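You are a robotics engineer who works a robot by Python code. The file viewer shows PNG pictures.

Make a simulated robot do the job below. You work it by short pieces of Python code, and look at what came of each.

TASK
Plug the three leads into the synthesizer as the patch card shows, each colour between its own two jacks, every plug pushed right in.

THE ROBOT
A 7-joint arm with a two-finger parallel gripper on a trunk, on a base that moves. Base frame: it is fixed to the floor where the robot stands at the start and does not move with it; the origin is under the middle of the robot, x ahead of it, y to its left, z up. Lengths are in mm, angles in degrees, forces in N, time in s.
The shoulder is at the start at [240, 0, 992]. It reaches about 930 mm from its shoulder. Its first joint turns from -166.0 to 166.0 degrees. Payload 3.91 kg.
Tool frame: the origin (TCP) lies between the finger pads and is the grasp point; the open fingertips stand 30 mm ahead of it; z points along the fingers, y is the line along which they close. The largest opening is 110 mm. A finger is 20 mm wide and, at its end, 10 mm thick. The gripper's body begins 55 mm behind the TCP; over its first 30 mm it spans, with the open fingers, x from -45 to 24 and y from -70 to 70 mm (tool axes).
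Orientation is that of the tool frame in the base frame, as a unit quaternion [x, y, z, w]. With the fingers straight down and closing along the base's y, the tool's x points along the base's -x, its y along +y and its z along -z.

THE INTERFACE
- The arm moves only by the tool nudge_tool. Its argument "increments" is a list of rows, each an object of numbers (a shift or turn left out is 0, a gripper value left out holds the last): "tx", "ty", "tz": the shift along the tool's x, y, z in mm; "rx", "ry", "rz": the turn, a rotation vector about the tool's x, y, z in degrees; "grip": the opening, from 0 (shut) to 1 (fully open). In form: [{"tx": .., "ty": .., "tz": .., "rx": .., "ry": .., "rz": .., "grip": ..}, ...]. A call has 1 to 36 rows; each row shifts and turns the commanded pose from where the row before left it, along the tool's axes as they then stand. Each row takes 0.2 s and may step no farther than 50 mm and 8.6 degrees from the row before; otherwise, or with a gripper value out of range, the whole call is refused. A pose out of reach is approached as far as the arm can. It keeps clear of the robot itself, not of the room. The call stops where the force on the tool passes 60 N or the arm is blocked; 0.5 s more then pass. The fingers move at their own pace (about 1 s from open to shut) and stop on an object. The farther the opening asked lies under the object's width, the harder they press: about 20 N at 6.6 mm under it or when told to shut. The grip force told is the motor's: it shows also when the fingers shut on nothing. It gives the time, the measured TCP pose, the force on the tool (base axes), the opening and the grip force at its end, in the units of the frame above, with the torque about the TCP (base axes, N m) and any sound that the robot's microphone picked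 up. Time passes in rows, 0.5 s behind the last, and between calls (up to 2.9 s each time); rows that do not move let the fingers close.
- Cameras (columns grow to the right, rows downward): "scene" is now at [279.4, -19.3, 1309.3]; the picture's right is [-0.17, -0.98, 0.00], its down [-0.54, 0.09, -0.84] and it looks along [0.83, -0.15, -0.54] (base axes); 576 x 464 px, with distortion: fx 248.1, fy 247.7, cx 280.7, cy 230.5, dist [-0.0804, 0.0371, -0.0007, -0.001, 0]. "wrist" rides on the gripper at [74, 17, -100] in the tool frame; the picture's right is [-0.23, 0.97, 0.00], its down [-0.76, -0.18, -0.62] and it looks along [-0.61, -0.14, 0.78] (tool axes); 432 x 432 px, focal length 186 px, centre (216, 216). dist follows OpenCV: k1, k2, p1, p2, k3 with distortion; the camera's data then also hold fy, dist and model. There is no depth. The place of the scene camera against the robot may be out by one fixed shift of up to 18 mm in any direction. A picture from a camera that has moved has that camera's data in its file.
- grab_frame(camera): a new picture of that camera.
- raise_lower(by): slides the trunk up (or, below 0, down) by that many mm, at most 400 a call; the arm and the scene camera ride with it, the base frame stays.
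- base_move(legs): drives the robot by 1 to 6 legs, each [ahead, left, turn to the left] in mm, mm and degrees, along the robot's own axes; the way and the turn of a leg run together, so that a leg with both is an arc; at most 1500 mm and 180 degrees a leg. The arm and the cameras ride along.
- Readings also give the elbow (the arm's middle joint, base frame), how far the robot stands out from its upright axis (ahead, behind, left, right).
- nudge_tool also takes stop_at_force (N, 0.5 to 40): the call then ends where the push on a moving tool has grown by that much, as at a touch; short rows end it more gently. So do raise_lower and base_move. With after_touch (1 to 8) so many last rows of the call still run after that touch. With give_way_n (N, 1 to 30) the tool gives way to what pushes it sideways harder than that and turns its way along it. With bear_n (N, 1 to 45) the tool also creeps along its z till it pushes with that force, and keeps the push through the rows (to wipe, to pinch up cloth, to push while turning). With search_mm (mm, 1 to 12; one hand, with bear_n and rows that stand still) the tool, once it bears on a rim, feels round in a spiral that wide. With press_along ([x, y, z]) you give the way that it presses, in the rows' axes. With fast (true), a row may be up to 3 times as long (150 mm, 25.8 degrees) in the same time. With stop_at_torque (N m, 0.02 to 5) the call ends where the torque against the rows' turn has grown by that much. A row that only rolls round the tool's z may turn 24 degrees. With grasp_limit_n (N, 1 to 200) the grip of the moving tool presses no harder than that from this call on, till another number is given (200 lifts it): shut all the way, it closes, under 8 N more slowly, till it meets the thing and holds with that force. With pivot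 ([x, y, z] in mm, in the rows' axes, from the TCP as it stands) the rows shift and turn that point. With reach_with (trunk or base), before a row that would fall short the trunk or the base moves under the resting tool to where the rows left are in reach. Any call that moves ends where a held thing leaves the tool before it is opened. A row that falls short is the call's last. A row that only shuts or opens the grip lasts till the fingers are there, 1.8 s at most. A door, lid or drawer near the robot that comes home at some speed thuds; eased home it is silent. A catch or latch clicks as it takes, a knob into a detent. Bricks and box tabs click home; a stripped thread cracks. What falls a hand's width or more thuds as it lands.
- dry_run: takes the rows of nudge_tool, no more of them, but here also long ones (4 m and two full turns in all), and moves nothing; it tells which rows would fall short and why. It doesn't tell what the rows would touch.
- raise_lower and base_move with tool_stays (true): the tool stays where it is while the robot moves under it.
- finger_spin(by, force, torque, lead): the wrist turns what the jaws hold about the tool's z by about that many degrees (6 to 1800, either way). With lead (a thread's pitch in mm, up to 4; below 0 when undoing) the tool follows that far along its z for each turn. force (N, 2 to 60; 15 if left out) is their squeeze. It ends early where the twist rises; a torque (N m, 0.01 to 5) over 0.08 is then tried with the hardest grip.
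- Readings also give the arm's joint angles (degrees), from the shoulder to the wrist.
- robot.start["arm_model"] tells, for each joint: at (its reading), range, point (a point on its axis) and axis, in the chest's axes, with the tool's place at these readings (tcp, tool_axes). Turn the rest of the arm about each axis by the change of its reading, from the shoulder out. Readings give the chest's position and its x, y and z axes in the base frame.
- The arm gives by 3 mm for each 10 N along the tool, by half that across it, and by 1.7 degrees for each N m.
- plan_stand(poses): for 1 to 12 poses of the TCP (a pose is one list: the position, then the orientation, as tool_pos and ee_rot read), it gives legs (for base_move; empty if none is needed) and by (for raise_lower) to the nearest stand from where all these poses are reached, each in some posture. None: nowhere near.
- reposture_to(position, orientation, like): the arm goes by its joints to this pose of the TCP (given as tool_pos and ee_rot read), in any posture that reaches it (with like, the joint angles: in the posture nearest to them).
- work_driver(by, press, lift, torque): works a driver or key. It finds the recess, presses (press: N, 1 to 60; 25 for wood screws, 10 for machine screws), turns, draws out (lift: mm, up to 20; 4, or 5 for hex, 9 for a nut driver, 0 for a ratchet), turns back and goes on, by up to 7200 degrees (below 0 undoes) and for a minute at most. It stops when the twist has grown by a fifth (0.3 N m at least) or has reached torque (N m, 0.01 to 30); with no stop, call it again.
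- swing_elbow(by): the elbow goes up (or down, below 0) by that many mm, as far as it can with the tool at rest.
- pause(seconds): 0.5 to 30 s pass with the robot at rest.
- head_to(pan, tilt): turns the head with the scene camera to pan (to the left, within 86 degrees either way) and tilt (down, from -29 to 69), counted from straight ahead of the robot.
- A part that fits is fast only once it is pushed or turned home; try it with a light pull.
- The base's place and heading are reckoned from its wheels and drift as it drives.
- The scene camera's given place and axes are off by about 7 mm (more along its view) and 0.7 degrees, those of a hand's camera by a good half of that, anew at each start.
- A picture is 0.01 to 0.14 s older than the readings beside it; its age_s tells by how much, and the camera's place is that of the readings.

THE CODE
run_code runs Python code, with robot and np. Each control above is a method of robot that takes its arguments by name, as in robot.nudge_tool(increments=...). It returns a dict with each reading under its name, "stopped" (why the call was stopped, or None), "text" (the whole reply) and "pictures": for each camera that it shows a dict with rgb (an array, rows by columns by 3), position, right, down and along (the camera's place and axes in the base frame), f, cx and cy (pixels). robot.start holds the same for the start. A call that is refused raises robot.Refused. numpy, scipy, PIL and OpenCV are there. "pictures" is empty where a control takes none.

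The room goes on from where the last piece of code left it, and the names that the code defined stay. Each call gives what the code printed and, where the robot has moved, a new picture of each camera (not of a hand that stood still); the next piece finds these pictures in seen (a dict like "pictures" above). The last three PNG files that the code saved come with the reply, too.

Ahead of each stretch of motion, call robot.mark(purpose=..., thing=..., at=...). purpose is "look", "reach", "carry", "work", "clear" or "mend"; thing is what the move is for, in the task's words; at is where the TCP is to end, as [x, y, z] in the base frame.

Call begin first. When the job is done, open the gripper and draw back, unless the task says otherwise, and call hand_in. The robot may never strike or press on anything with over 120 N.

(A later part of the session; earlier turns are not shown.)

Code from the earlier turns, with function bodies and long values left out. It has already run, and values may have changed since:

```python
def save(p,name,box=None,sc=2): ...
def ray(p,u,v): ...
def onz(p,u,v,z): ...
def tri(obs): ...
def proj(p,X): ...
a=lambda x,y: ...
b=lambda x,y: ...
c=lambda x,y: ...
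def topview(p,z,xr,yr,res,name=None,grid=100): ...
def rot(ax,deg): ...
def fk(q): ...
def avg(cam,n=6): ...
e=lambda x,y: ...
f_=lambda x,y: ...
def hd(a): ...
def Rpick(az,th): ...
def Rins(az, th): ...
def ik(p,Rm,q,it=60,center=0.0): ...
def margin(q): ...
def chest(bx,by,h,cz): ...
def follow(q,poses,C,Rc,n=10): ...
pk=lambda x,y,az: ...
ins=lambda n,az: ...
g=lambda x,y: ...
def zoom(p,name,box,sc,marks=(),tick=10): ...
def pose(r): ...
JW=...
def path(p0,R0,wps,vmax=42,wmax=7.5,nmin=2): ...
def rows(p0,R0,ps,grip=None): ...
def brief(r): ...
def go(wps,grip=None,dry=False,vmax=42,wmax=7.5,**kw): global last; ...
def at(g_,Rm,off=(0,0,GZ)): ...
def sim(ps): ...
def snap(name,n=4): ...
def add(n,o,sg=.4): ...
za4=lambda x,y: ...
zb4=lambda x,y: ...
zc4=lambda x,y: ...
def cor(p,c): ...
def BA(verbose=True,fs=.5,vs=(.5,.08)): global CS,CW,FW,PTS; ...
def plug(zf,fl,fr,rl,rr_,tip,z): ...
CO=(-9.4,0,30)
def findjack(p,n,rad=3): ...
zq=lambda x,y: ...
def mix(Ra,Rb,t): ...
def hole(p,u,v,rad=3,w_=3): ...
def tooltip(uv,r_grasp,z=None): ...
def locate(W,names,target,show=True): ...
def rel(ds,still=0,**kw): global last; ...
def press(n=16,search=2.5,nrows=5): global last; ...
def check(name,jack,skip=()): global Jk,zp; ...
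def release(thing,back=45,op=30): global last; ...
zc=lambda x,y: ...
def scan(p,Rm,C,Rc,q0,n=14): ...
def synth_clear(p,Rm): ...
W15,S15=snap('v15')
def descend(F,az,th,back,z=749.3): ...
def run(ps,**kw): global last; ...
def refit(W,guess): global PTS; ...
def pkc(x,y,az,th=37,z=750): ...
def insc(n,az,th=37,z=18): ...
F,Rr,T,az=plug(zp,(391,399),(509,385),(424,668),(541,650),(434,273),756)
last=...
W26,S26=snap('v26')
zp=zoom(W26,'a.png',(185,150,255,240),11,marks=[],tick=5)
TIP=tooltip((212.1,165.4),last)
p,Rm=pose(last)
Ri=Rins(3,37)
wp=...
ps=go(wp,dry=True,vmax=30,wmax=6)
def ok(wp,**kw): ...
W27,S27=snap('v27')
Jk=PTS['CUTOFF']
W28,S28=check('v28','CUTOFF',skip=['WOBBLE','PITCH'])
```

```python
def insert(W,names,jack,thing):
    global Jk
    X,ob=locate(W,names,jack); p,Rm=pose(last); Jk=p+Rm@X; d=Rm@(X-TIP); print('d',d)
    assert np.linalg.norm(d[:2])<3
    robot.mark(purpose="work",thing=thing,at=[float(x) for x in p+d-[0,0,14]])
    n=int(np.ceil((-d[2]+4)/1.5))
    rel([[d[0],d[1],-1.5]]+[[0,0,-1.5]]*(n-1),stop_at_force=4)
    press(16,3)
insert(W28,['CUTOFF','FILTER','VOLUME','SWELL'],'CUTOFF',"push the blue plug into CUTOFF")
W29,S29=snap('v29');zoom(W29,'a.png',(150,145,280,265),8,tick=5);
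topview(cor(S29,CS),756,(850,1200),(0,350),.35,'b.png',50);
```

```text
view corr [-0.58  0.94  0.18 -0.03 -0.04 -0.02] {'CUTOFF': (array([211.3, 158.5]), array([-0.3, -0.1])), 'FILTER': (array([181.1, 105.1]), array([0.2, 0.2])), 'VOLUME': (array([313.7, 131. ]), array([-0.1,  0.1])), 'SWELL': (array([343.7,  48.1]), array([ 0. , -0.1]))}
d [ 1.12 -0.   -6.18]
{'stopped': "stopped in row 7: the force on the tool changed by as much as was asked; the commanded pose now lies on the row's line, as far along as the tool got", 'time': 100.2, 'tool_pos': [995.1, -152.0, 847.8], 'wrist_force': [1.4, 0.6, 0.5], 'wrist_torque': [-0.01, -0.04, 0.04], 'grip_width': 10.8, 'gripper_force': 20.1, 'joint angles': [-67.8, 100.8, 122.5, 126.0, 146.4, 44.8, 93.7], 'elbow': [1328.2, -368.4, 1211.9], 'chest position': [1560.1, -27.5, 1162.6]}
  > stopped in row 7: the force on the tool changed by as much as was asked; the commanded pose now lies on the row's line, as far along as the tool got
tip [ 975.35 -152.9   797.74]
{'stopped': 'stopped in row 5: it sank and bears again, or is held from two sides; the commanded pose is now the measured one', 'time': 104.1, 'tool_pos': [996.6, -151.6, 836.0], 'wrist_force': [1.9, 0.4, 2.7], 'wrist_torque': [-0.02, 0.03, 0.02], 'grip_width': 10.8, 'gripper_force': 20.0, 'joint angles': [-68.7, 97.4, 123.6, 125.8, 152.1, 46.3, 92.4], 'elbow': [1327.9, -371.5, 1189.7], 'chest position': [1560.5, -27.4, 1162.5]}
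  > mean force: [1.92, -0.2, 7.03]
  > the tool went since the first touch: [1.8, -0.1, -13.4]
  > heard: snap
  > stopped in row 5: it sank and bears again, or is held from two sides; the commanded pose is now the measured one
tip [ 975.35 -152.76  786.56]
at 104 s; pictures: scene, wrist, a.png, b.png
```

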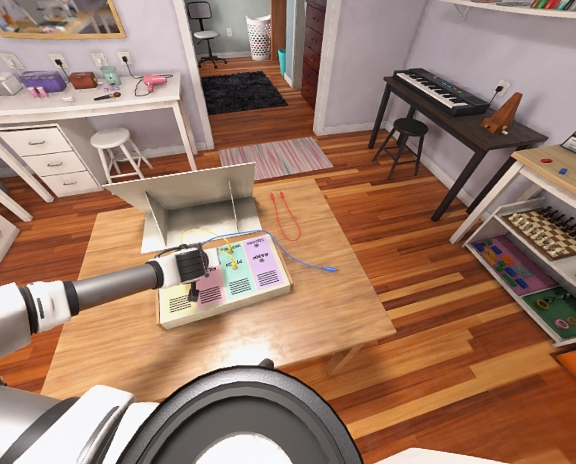

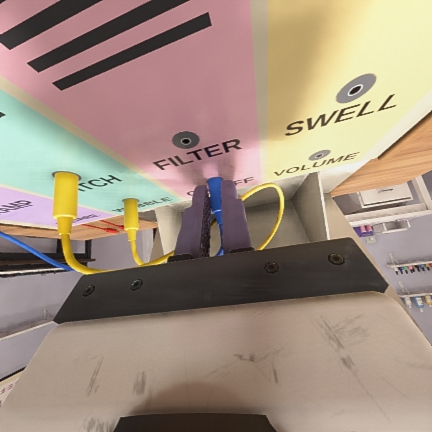

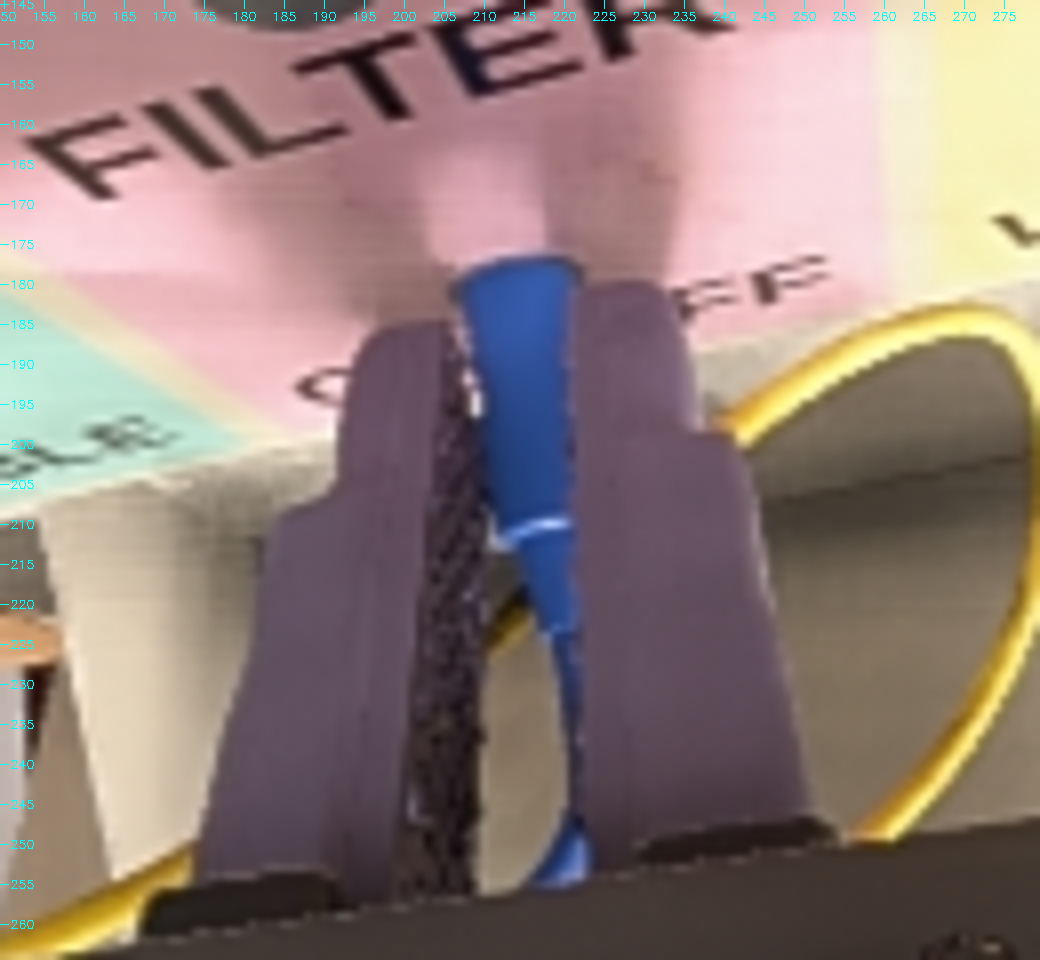

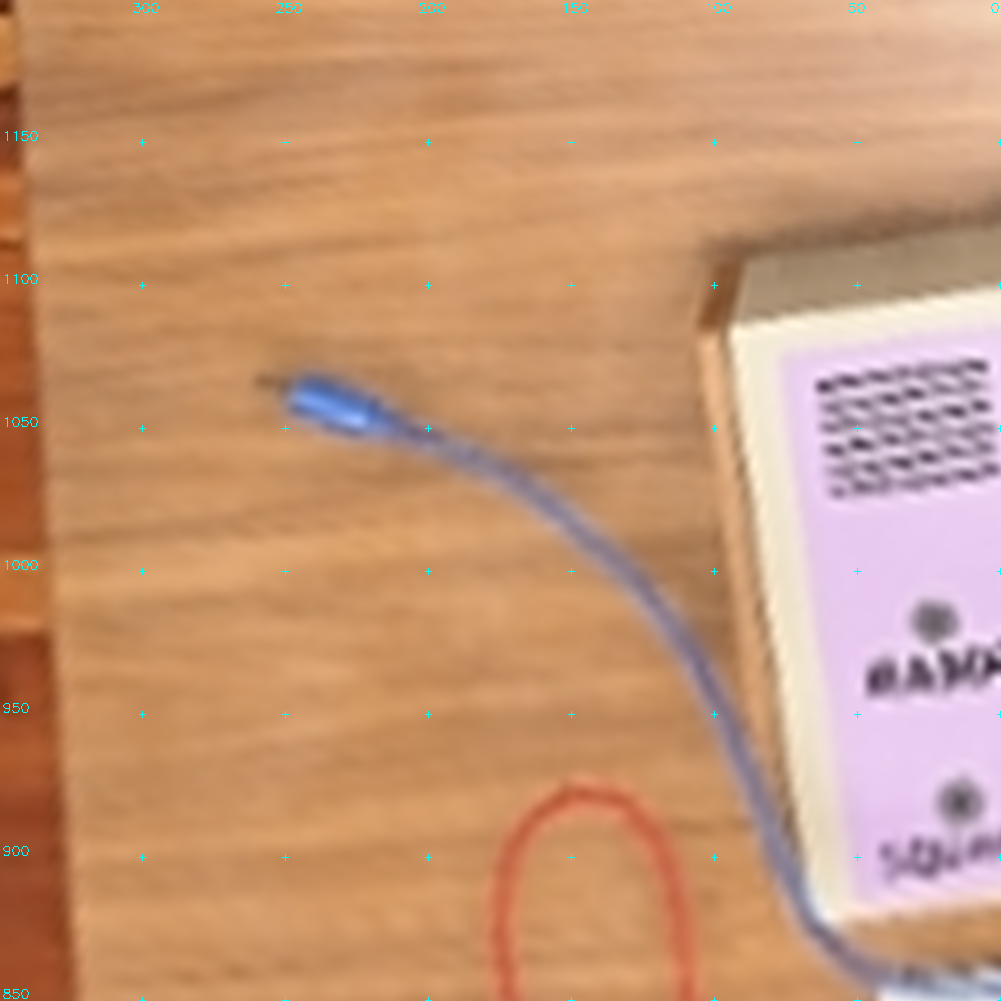

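```python
release("blue plug in CUTOFF")
W30,S30=snap('v30'); zoom(W30,'b.png',(60,100,360,280),4)
p,Rm=pose(last); Rb=Rpick(72,42); SO=PTS['cBR']
print(synth_clear(*pkc(1056.5,231,72,42)))
wp=[at([1075,-70,885],mix(Rm,Rb,.25),CO),at([1075,140,860],mix(Rm,Rb,.75),CO),at([1056,231,782],Rb,CO)]
ps=go(wp,dry=True); sim(ps)
assert ok(wp)
robot.mark(purpose="reach",thing="second plug of the blue lead",at=[float(x) for x in pkc(1056.5,231,72,42)[0]])
go(wp)
W31,S31=snap('v31')
zp=zoom(cor(W31,CW),'a.png',(170,150,270,250),10,tick=5)
zoom(S31,'c.png',(140,170,380,340),5);
```

```text
{'stopped': None, 'time': 105.8, 'tool_pos': [1023.7, -149.6, 869.1], 'wrist_force': [0.0, 0.7, -0.4], 'wrist_torque': [-0.02, 0.02, -0.03], 'grip_width': 29.8, 'gripper_force': 0.1, 'joint angles': [-72.7, 102.1, 121.2, 132.9, 150.1, 47.5, 91.7], 'elbow': [1352.7, -373.3, 1218.1], 'chest position': [1559.8, -27.5, 1162.6]}
(np.float64(5.2), np.float64(780.4))
15 every row is in reach
2 True [-74. 103. 111. 142. 126.  56.  90.] tcp [1082.  -98.  903.] wrist [1175. -101. 1086.] elb [1359. -376. 1232.]
5 True [-64.  96. 103. 137. 104.  64.  80.] tcp [1092.  -15.  909.] wrist [1133.  -46. 1107.] elb [1297. -357. 1193.]
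8 True [-52.  85.  99. 126.  91.  67.  68.] tcp [1084.   79.  900.] wrist [1080.    9. 1092.] elb [1235. -316. 1128.]
11 True [-44.  73.  98. 114.  84.  64.  59.] tcp [1070.  162.  874.] wrist [1034.   49. 1040.] elb [1207. -269. 1053.]
14 True [-39.  59.  98. 100.  81.  60.  61.] tcp [1051.  216.  809.] wrist [1004.   71.  946.] elb [1214. -222.  974.]
{'stopped': None, 'time': 109.3, 'tool_pos': [1050.4, 216.6, 809.0], 'wrist_force': [-0.4, 0.5, -0.4], 'wrist_torque': [-0.02, -0.01, 0.02], 'grip_width': 29.8, 'gripper_force': 0.1, 'joint angles': [-36.4, 71.2, 107.2, 100.3, 68.6, 47.6, 64.9], 'elbow': [1186.7, -231.2, 1036.9], 'chest position': [1560.0, -27.6, 1162.7]}
rows 15 err [-0.65  0.82 -0.06] [0.08 0.06 0.04]
at 109 s; pictures: scene, wrist, b.png, a.png, c.png
```

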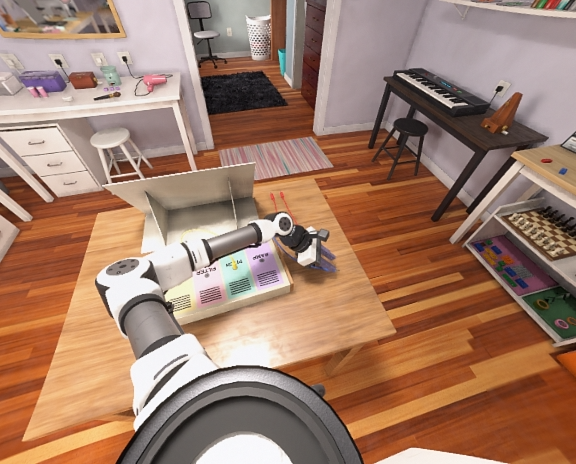

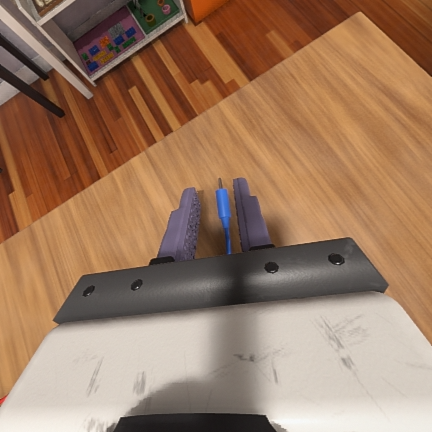

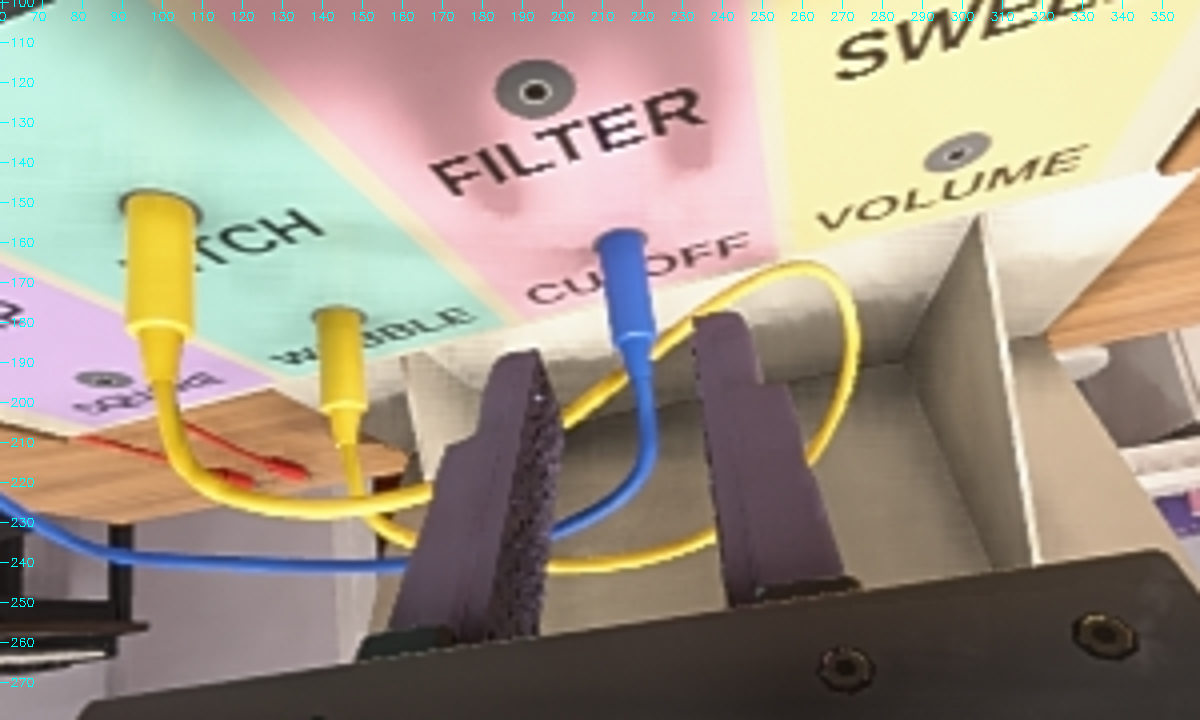

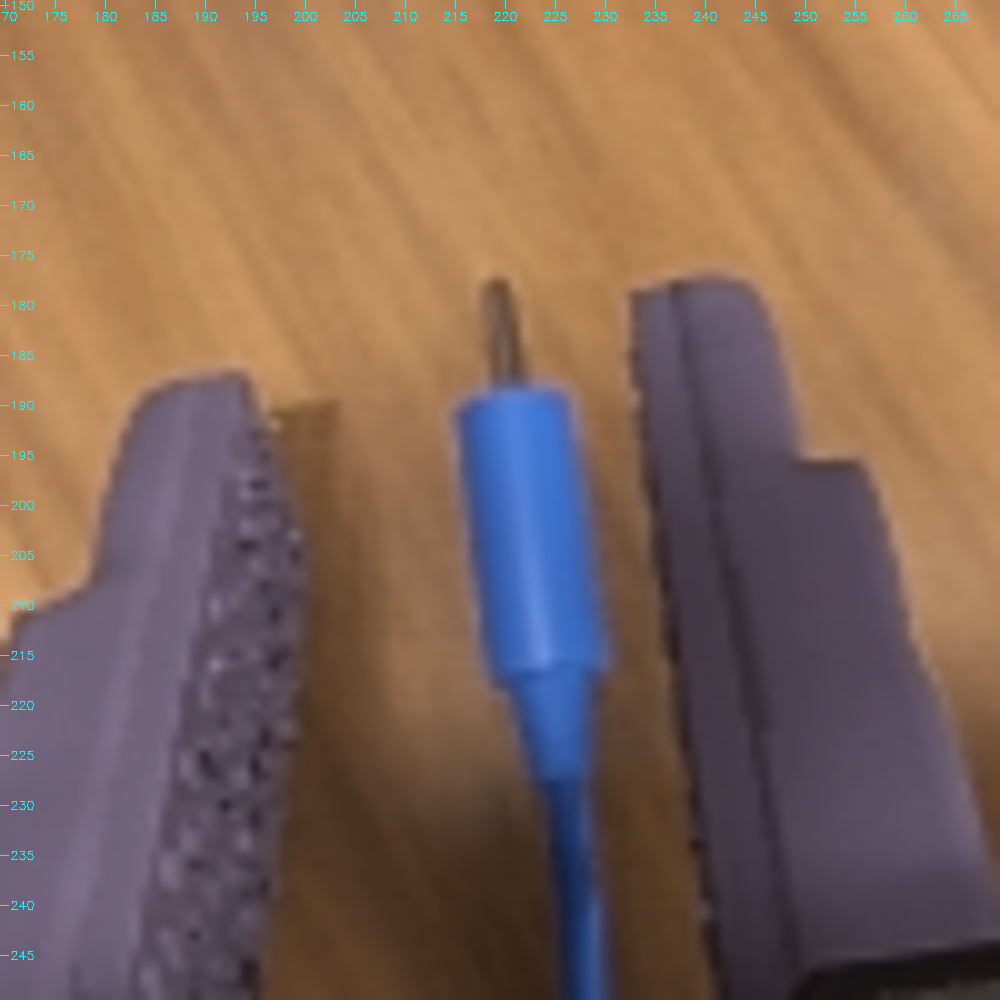

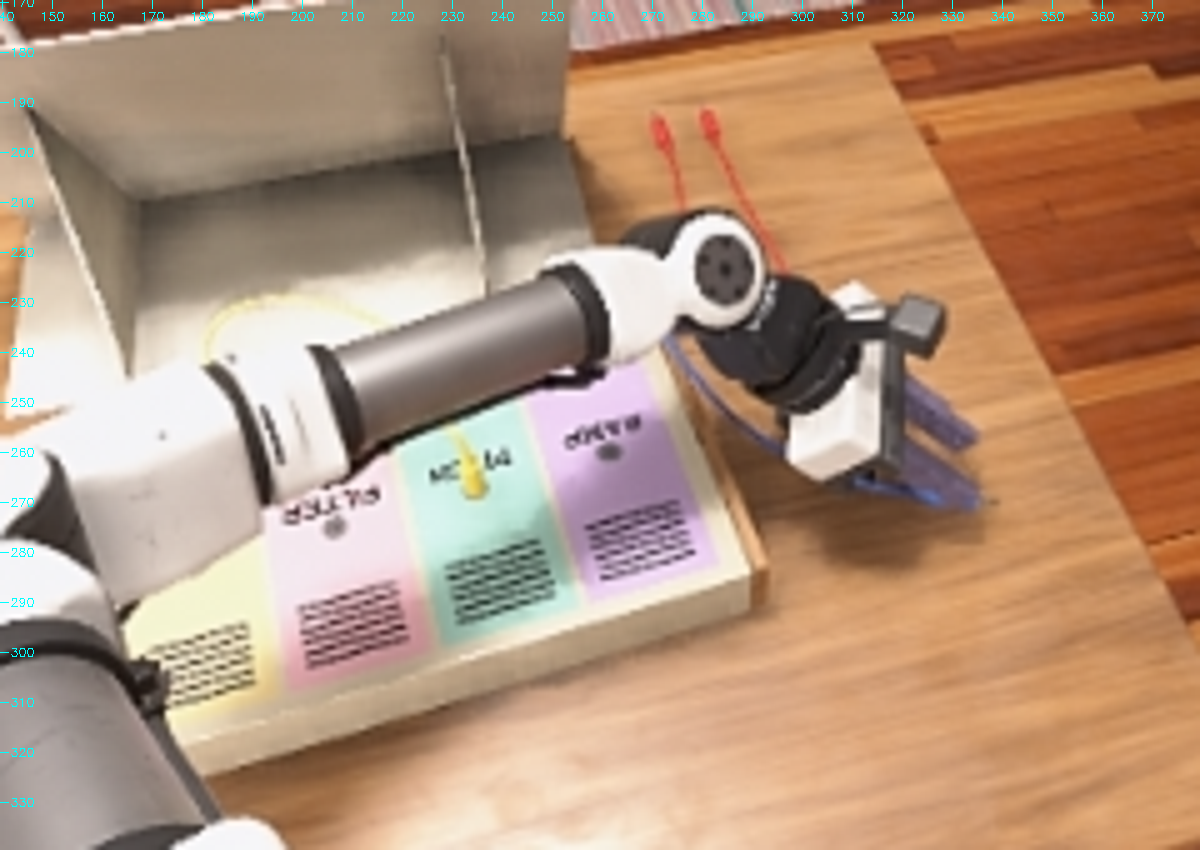

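```python
F,Rr,T,az=plug(zp,(457,408),(574,393),(494,688),(611,668),(496,277),756)
print(synth_clear(*pkc(*(F-18.5*hd(az))[:2],az,43)))
run(descend(F,az,43,18.5,748.5),stop_at_force=3)
p,Rm=pose(last)
if (p+Rm@CO)[2]<752:
    last=robot.nudge_tool(increments=[{'grip':0}]); brief(last)
W32,S32=snap('v32')
zp=zoom(W32,'a.png',(185,150,255,240),11,marks=[],tick=5)
zoom(S32,'c.png',(140,170,380,340),5);
```

```text
front [1063.96  245.81  756.  ] rear [1054.61  218.92  756.  ] tip [1068.05  258.39  756.  ] dia 11.9 11.7 len 28.5 pin 13.2 az 70.8 71.2
(np.float64(5.7), np.float64(781.9))
{'stopped': "stopped in row 10: the force on the tool changed by as much as was asked; the commanded pose now lies on the row's line, as far along as the tool got", 'time': 112.0, 'tool_pos': [1054.2, 211.7, 776.8], 'wrist_force': [-0.5, 0.4, 1.8], 'wrist_torque': [-0.02, -0.02, 0.01], 'grip_width': 29.8, 'gripper_force': 0.0, 'joint angles': [-35.8, 69.3, 109.2, 97.7, 69.6, 47.5, 67.7], 'elbow': [1183.0, -225.9, 1024.3], 'chest position': [1560.1, -27.5, 1162.7]}
  > stopped in row 10: the force on the tool changed by as much as was asked; the commanded pose now lies on the row's line, as far along as the tool got
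corner [1059.19  226.3   749.41] err [ 1.2  -1.9   0.97]
{'stopped': None, 'time': 112.7, 'tool_pos': [1054.1, 211.6, 776.9], 'wrist_force': [-0.6, 0.3, 0.5], 'wrist_torque': [-0.01, -0.02, 0.0], 'grip_width': 10.7, 'gripper_force': 19.9, 'joint angles': [-35.8, 69.3, 109.1, 97.7, 69.6, 47.6, 67.7], 'elbow': [1183.0, -225.9, 1024.3], 'chest position': [1560.1, -27.5, 1162.7]}
  > mean force: [0.19, -0.14, 0.38]
at 113 s; pictures: scene, wrist, a.png, c.png
```

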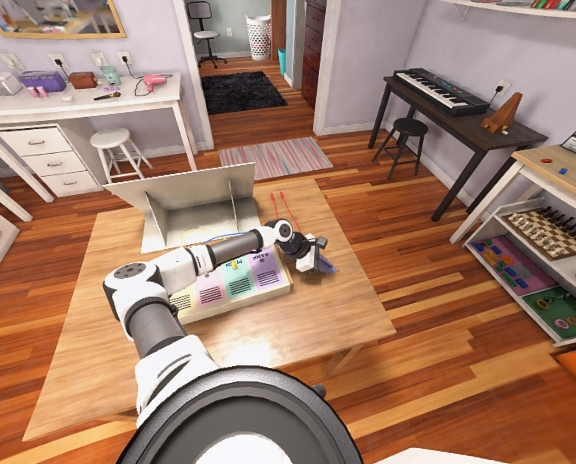

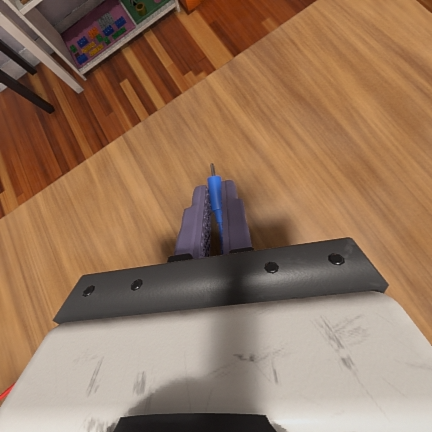

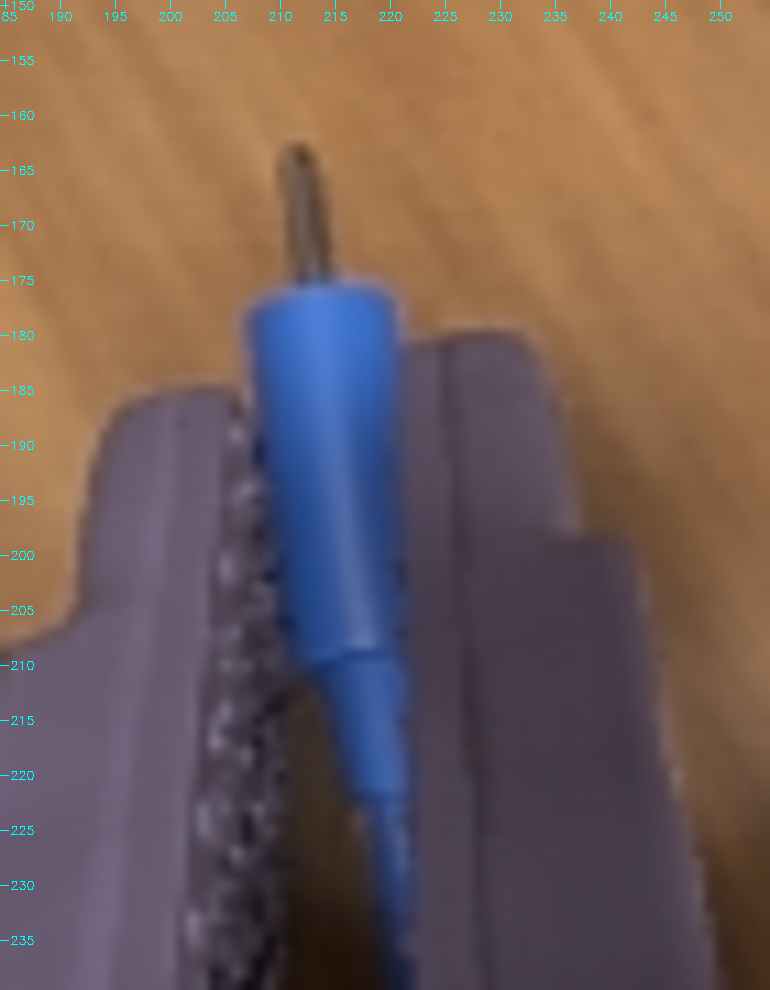

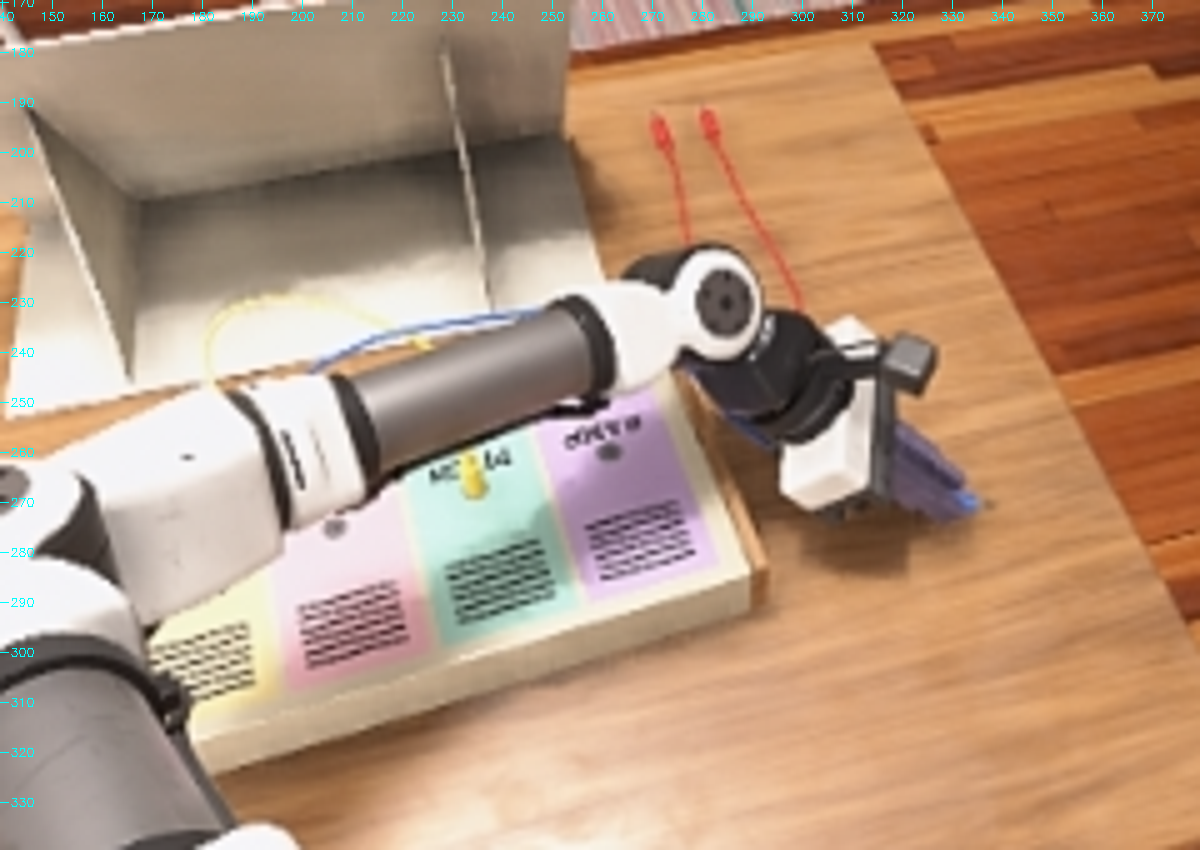

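```python
TIP=tooltip((211.4,162.5),last,755.6); print(TIP)
p,Rm=pose(last); Ri=Rins(12,43); Jk=PTS['SWELL']
wp=[at([1068,235,830],Rpick(65,49),TIP),at([1052,20,985],Rpick(32,68),TIP),at([1046,-205,960],Rpick(28,88),TIP),at(Jk+[0,0,28],Ri,TIP)]
ps=go(wp,dry=True,vmax=35,wmax=6); sim(ps)
assert ok(wp,vmax=35,wmax=6)
robot.mark(purpose="carry",thing="second blue plug to the SWELL jack",at=[float(x) for x in at(Jk-[0,0,13],Ri,TIP)[0]])
go(wp,vmax=35,wmax=6)
W33,S33=snap('v33')
zoom(cor(W33,CW),'a.png',(0,60,432,280),3.2,marks=[PTS[n] for n in JW]);
zoom(S33,'c.png',(100,170,340,340),5);
```

```text
[17.84  0.13 50.22]
29 every row is in reach
2 True [-37.  72. 101. 102.  73.  60.  62.] tcp [1049.  198.  844.] wrist [994.  72. 996.] elb [1181. -233. 1045.]
5 True [-38.  79.  92. 104.  69.  75.  68.] tcp [1040.  154.  923.] wrist [ 975.   54. 1090.] elb [1175. -246. 1092.]
8 True [-42.  88.  87. 103.  63.  87.  80.] tcp [1028.   81.  994.] wrist [ 959.   11. 1174.] elb [1186. -271. 1153.]
11 True [-47.  95.  86. 102.  63.  95.  96.] tcp [1022.   -0. 1025.] wrist [ 957.  -41. 1215.] elb [1212. -297. 1195.]
14 True [-60.  98.  87. 106.  69.  94. 108.] tcp [1023. -108. 1022.] wrist [ 983. -133. 1221.] elb [1277. -343. 1213.]
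17 True [-71.  98.  88. 107.  77.  92. 120.] tcp [1027. -203. 1013.] wrist [1012. -212. 1217.] elb [1337. -371. 1217.]
20 True [-77.  96.  88. 116.  90.  84. 120.] tcp [1033. -218.  997.] wrist [1059. -210. 1200.] elb [1375. -385. 1202.]
23 True [-85.  90.  93. 128. 110.  75. 119.] tcp [1044. -221.  958.] wrist [1119. -200. 1148.] elb [1423. -395. 1163.]
26 True [-94.  82. 105. 136. 138.  64. 118.] tcp [1058. -223.  903.] wrist [1179. -195. 1066.] elb [1479. -392. 1105.]
28 True [-98.  77. 111. 137. 151.  59. 119.] tcp [1065. -223.  878.] wrist [1202. -194. 1028.] elb [1507. -383. 1072.]
{'stopped': None, 'time': 119.0, 'tool_pos': [1065.9, -222.1, 879.2], 'wrist_force': [0.2, 0.7, -0.6], 'wrist_torque': [-0.01, 0.01, -0.02], 'grip_width': 10.7, 'gripper_force': 19.9, 'joint angles': [-96.2, 83.3, 113.2, 136.7, 151.8, 56.6, 112.8], 'elbow': [1496.1, -392.2, 1107.3], 'chest position': [1559.9, -27.4, 1163.1]}
rows 29 err [1.12 0.94 1.41] [-0.31  0.14  0.08]
at 120 s; pictures: scene, wrist, a.png, c.png
```

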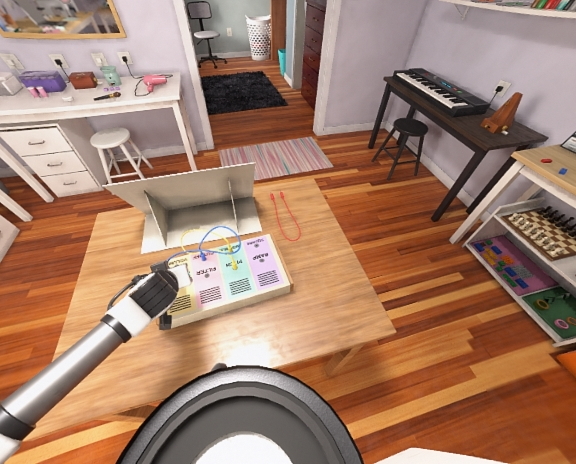

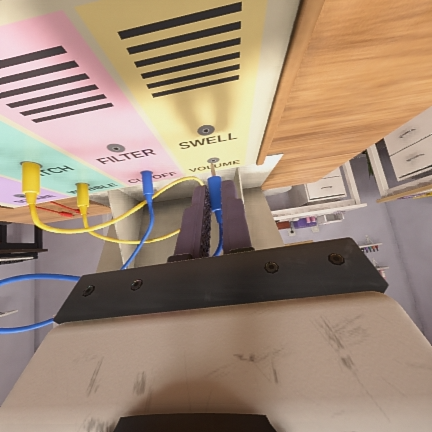

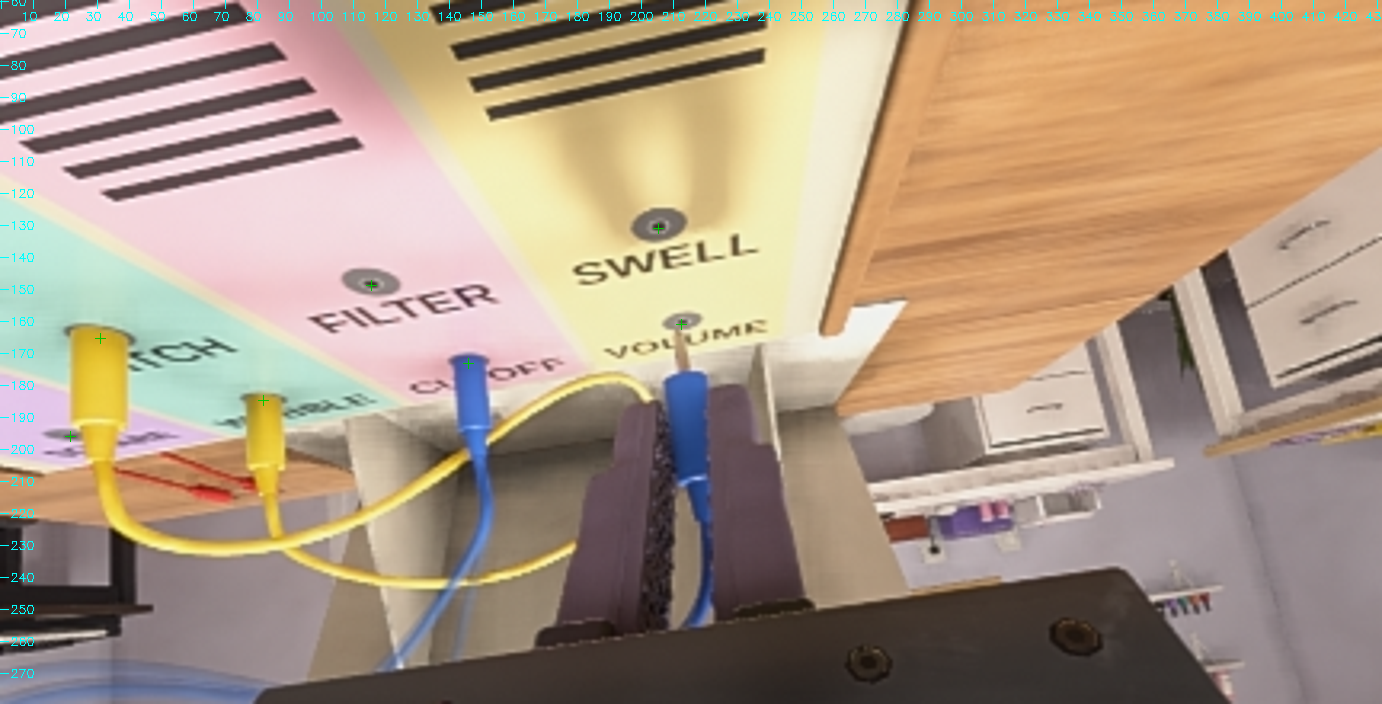

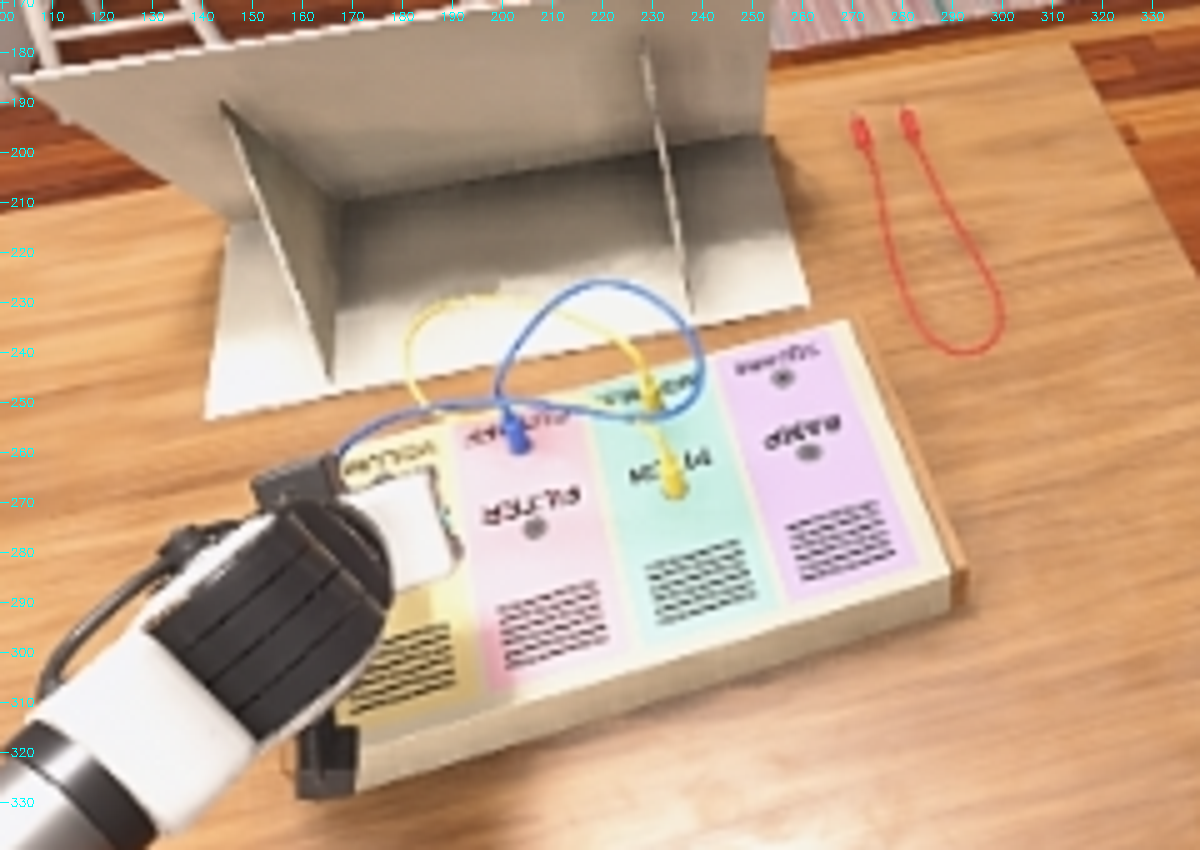

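```python
X,ob=locate(W33,['SWELL','FILTER'],'SWELL'); p,Rm=pose(last); Jk=p+Rm@X; print(Jk,p+Rm@TIP)
go([at(Jk+[0,0,4.5],Ri,TIP)],vmax=9)
W34,S34=snap('v34')
X,ob=locate(W34,['SWELL','FILTER'],'SWELL'); p,Rm=pose(last); print(Rm@(X-TIP))
zoom(cor(W34,CW),'a.png',(175,140,255,230),11,marks=[(211.4,162.5),ob['SWELL']],tick=5);
```

```text
view corr [-0.16  0.27  0.25 -0.02 -0.   -0.01] {'SWELL': (array([205.5, 130.4]), array([-0.,  0.])), 'FILTER': (array([115.7, 148.4]), array([0., 0.]))}
[1045.05 -226.15  800.22] [1045.07 -226.93  830.38]
{'stopped': None, 'time': 121.5, 'tool_pos': [1063.8, -221.2, 854.0], 'wrist_force': [-0.2, 0.4, -0.9], 'wrist_torque': [-0.01, 0.01, 0.03], 'grip_width': 10.7, 'gripper_force': 19.7, 'joint angles': [-96.4, 80.5, 116.0, 134.8, 154.9, 55.5, 113.2], 'elbow': [1498.3, -384.7, 1090.3], 'chest position': [1560.0, -27.4, 1162.3]}
rows 3 err [-1.96  0.41  0.38] [ 0.18 -0.06  0.02]
view corr [-0.41 -0.23 -0.33  0.01 -0.01 -0.03] {'SWELL': (array([211.3, 156.5]), array([-0. , -0.1])), 'FILTER': (array([119.1, 173.1]), array([-0. ,  0.1]))}
[ 0.63 -0.62 -5.18]
at 122 s; pictures: scene, wrist, a.png
```

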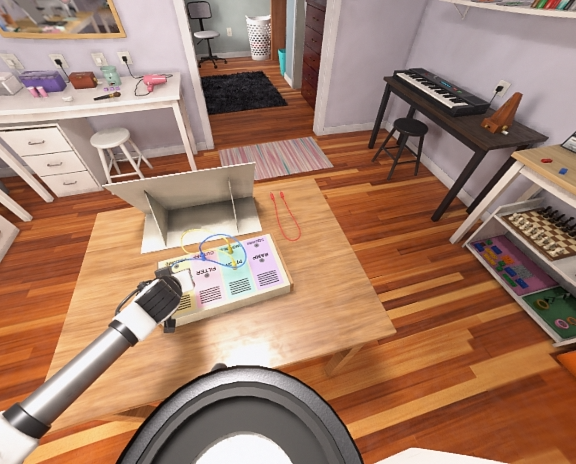

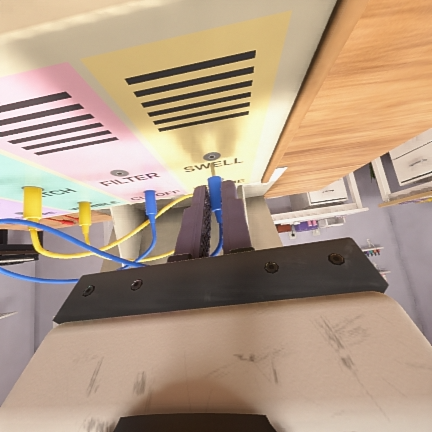

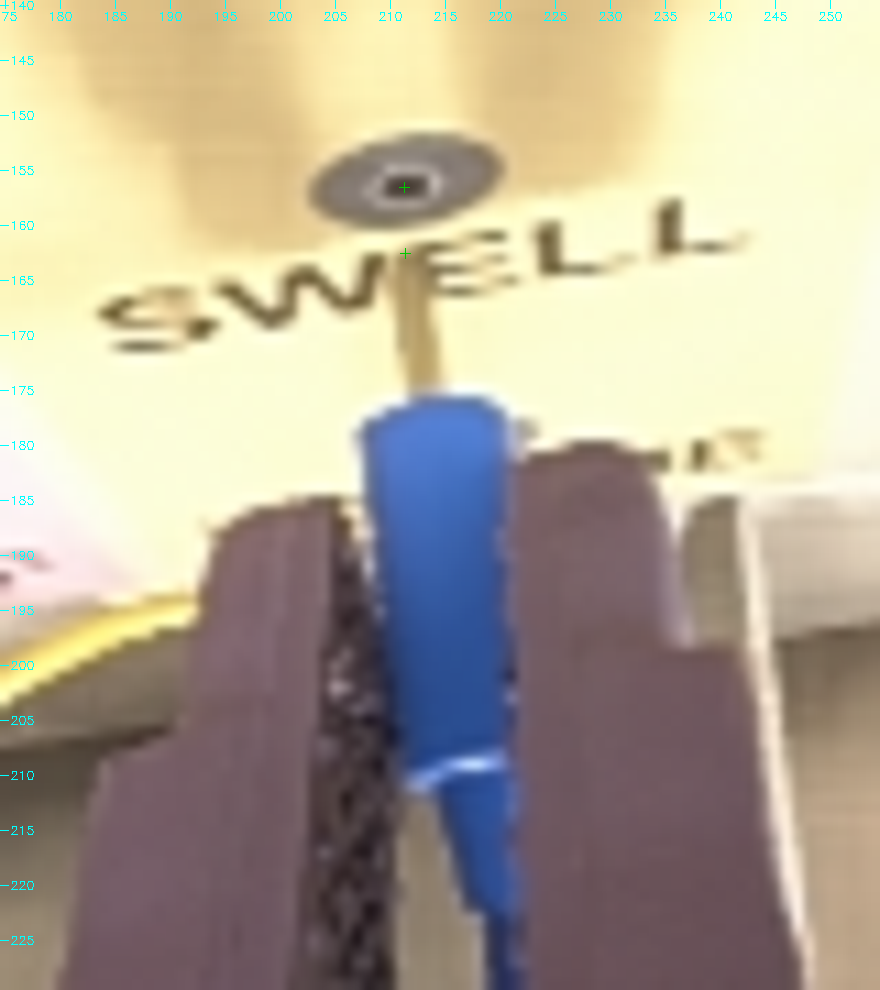

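```python
insert(W34,['SWELL','FILTER'],'SWELL',"push the blue plug into SWELL")
W35,S35=snap('v35');zoom(W35,'a.png',(150,145,280,265),8,tick=5);
zoom(S35,'c.png',(100,170,340,340),5);
```

```text
view corr [-0.41 -0.23 -0.33  0.01 -0.01 -0.03] {'SWELL': (array([211.3, 156.5]), array([-0. , -0.1])), 'FILTER': (array([119.1, 173.1]), array([-0. ,  0.1]))}
d [ 0.63 -0.62 -5.18]
{'stopped': "stopped in row 6: the force on the tool changed by as much as was asked; the commanded pose now lies on the row's line, as far along as the tool got", 'time': 123.8, 'tool_pos': [1065.1, -222.8, 848.6], 'wrist_force': [0.3, -0.4, 0.7], 'wrist_torque': [-0.02, 0.0, -0.02], 'grip_width': 10.7, 'gripper_force': 19.8, 'joint angles': [-96.4, 80.1, 116.7, 134.4, 155.7, 55.2, 113.1], 'elbow': [1493.1, -385.5, 1083.9], 'chest position': [1560.1, -27.4, 1162.3]}
  > stopped in row 6: the force on the tool changed by as much as was asked; the commanded pose now lies on the row's line, as far along as the tool got
tip [1044.4  -227.09  799.67]
{'stopped': 'stopped in row 5: it sank and bears again, or is held from two sides; the commanded pose is now the measured one', 'time': 128.1, 'tool_pos': [1068.6, -221.3, 833.3], 'wrist_force': [2.7, -0.8, 2.6], 'wrist_torque': [-0.01, -0.02, 0.02], 'grip_width': 10.7, 'gripper_force': 20.1, 'joint angles': [-98.4, 76.7, 120.1, 134.0, 164.2, 54.2, 111.9], 'elbow': [1508.1, -380.4, 1063.5], 'chest position': [1560.4, -27.4, 1162.2]}
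  > mean force: [1.98, -0.17, 6.91]
  > the tool went since the first touch: [2.2, 0.6, -14.1]
  > heard: snap
  > stopped in row 5: it sank and bears again, or is held from two sides; the commanded pose is now the measured one
tip [1045.3  -226.83  785.68]
at 128 s; pictures: scene, wrist, a.png, c.png
```

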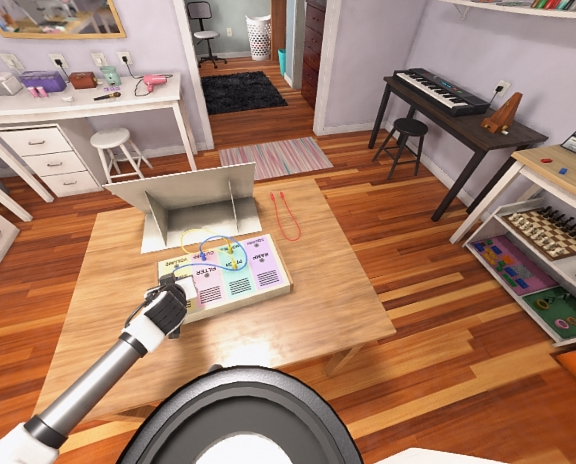

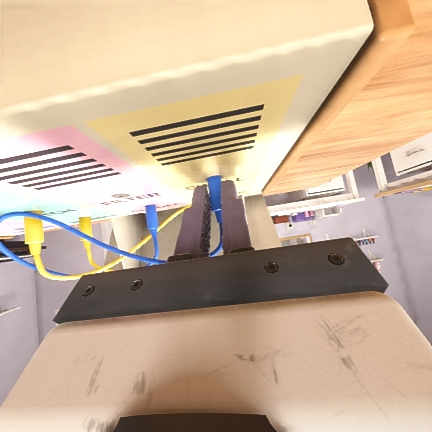

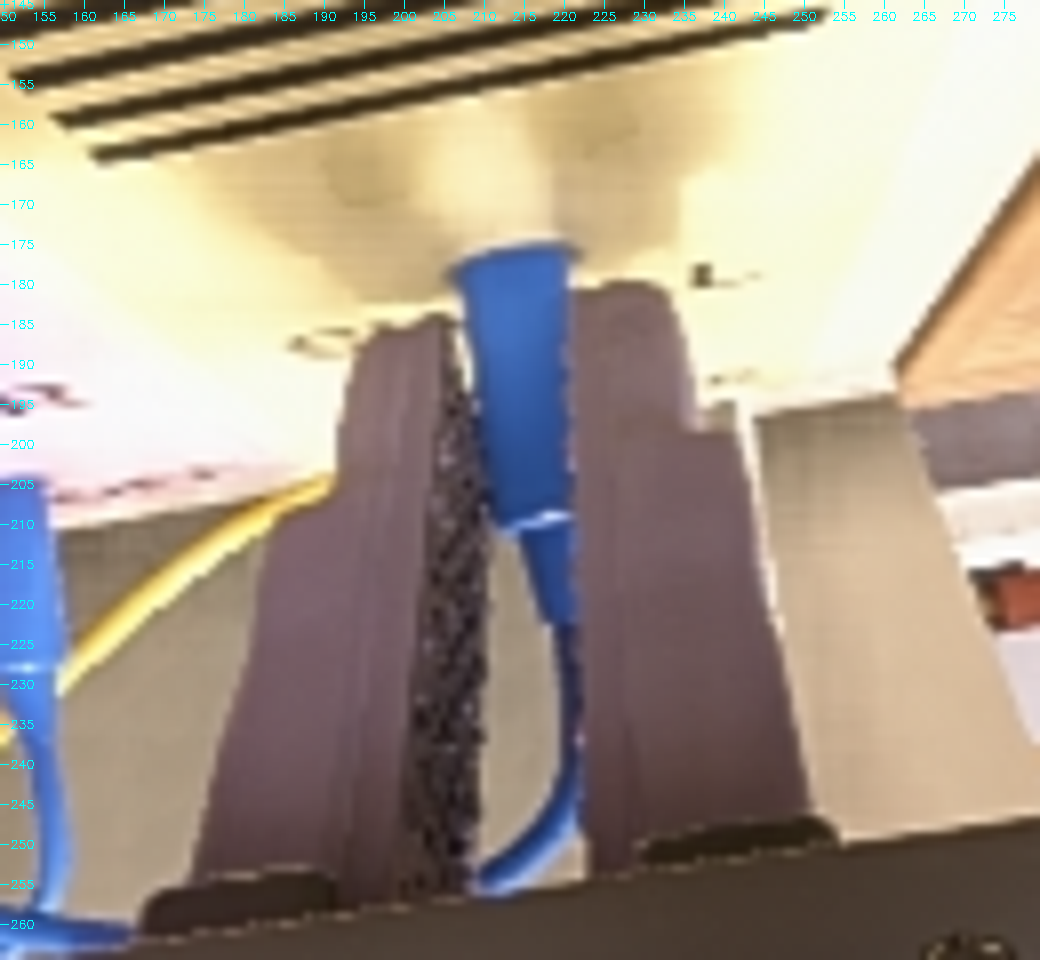

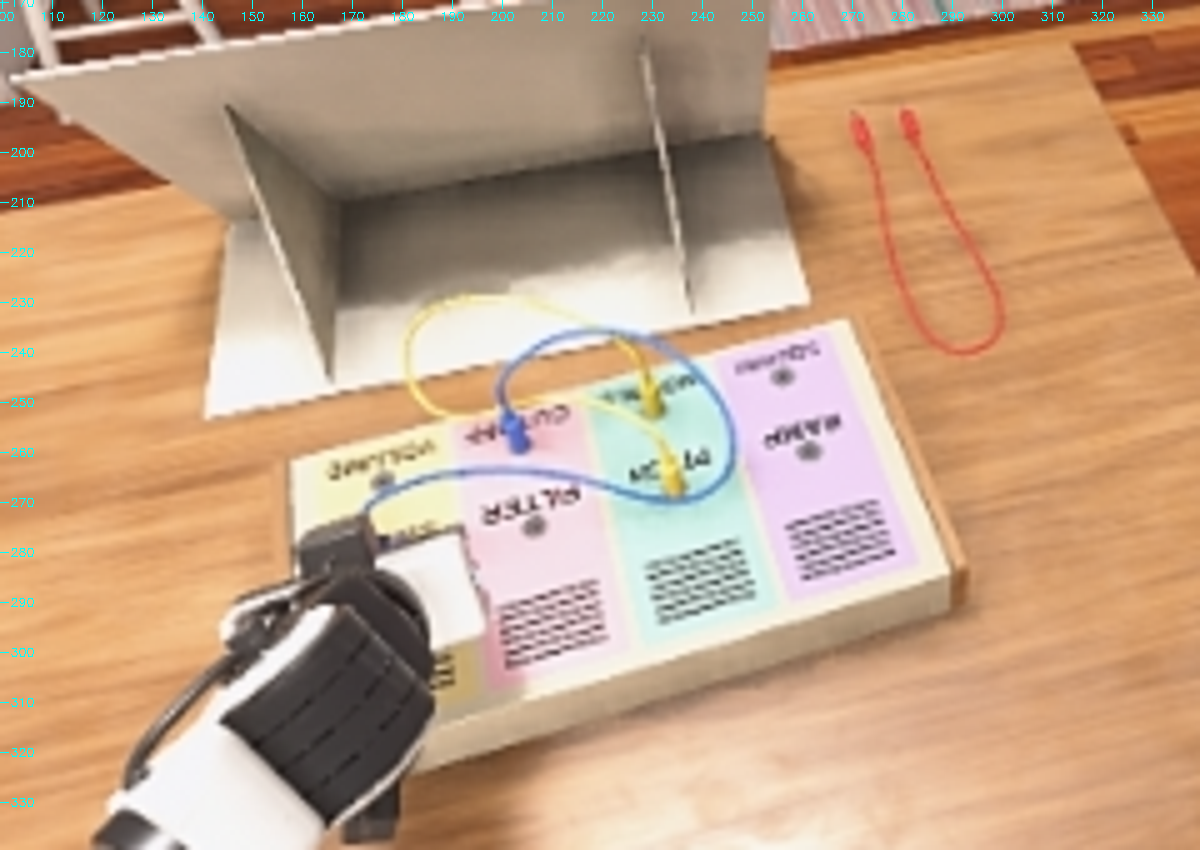

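```python
Sc=cor(S35,CS); z1=zoom(Sc,'a.png',(225,150,320,250),10,tick=5)
z2=zoom(cor(S15,CS),'b.png',(285,140,380,240),10,tick=5)
```

```text
at 128 s; pictures: a.png, b.png
```

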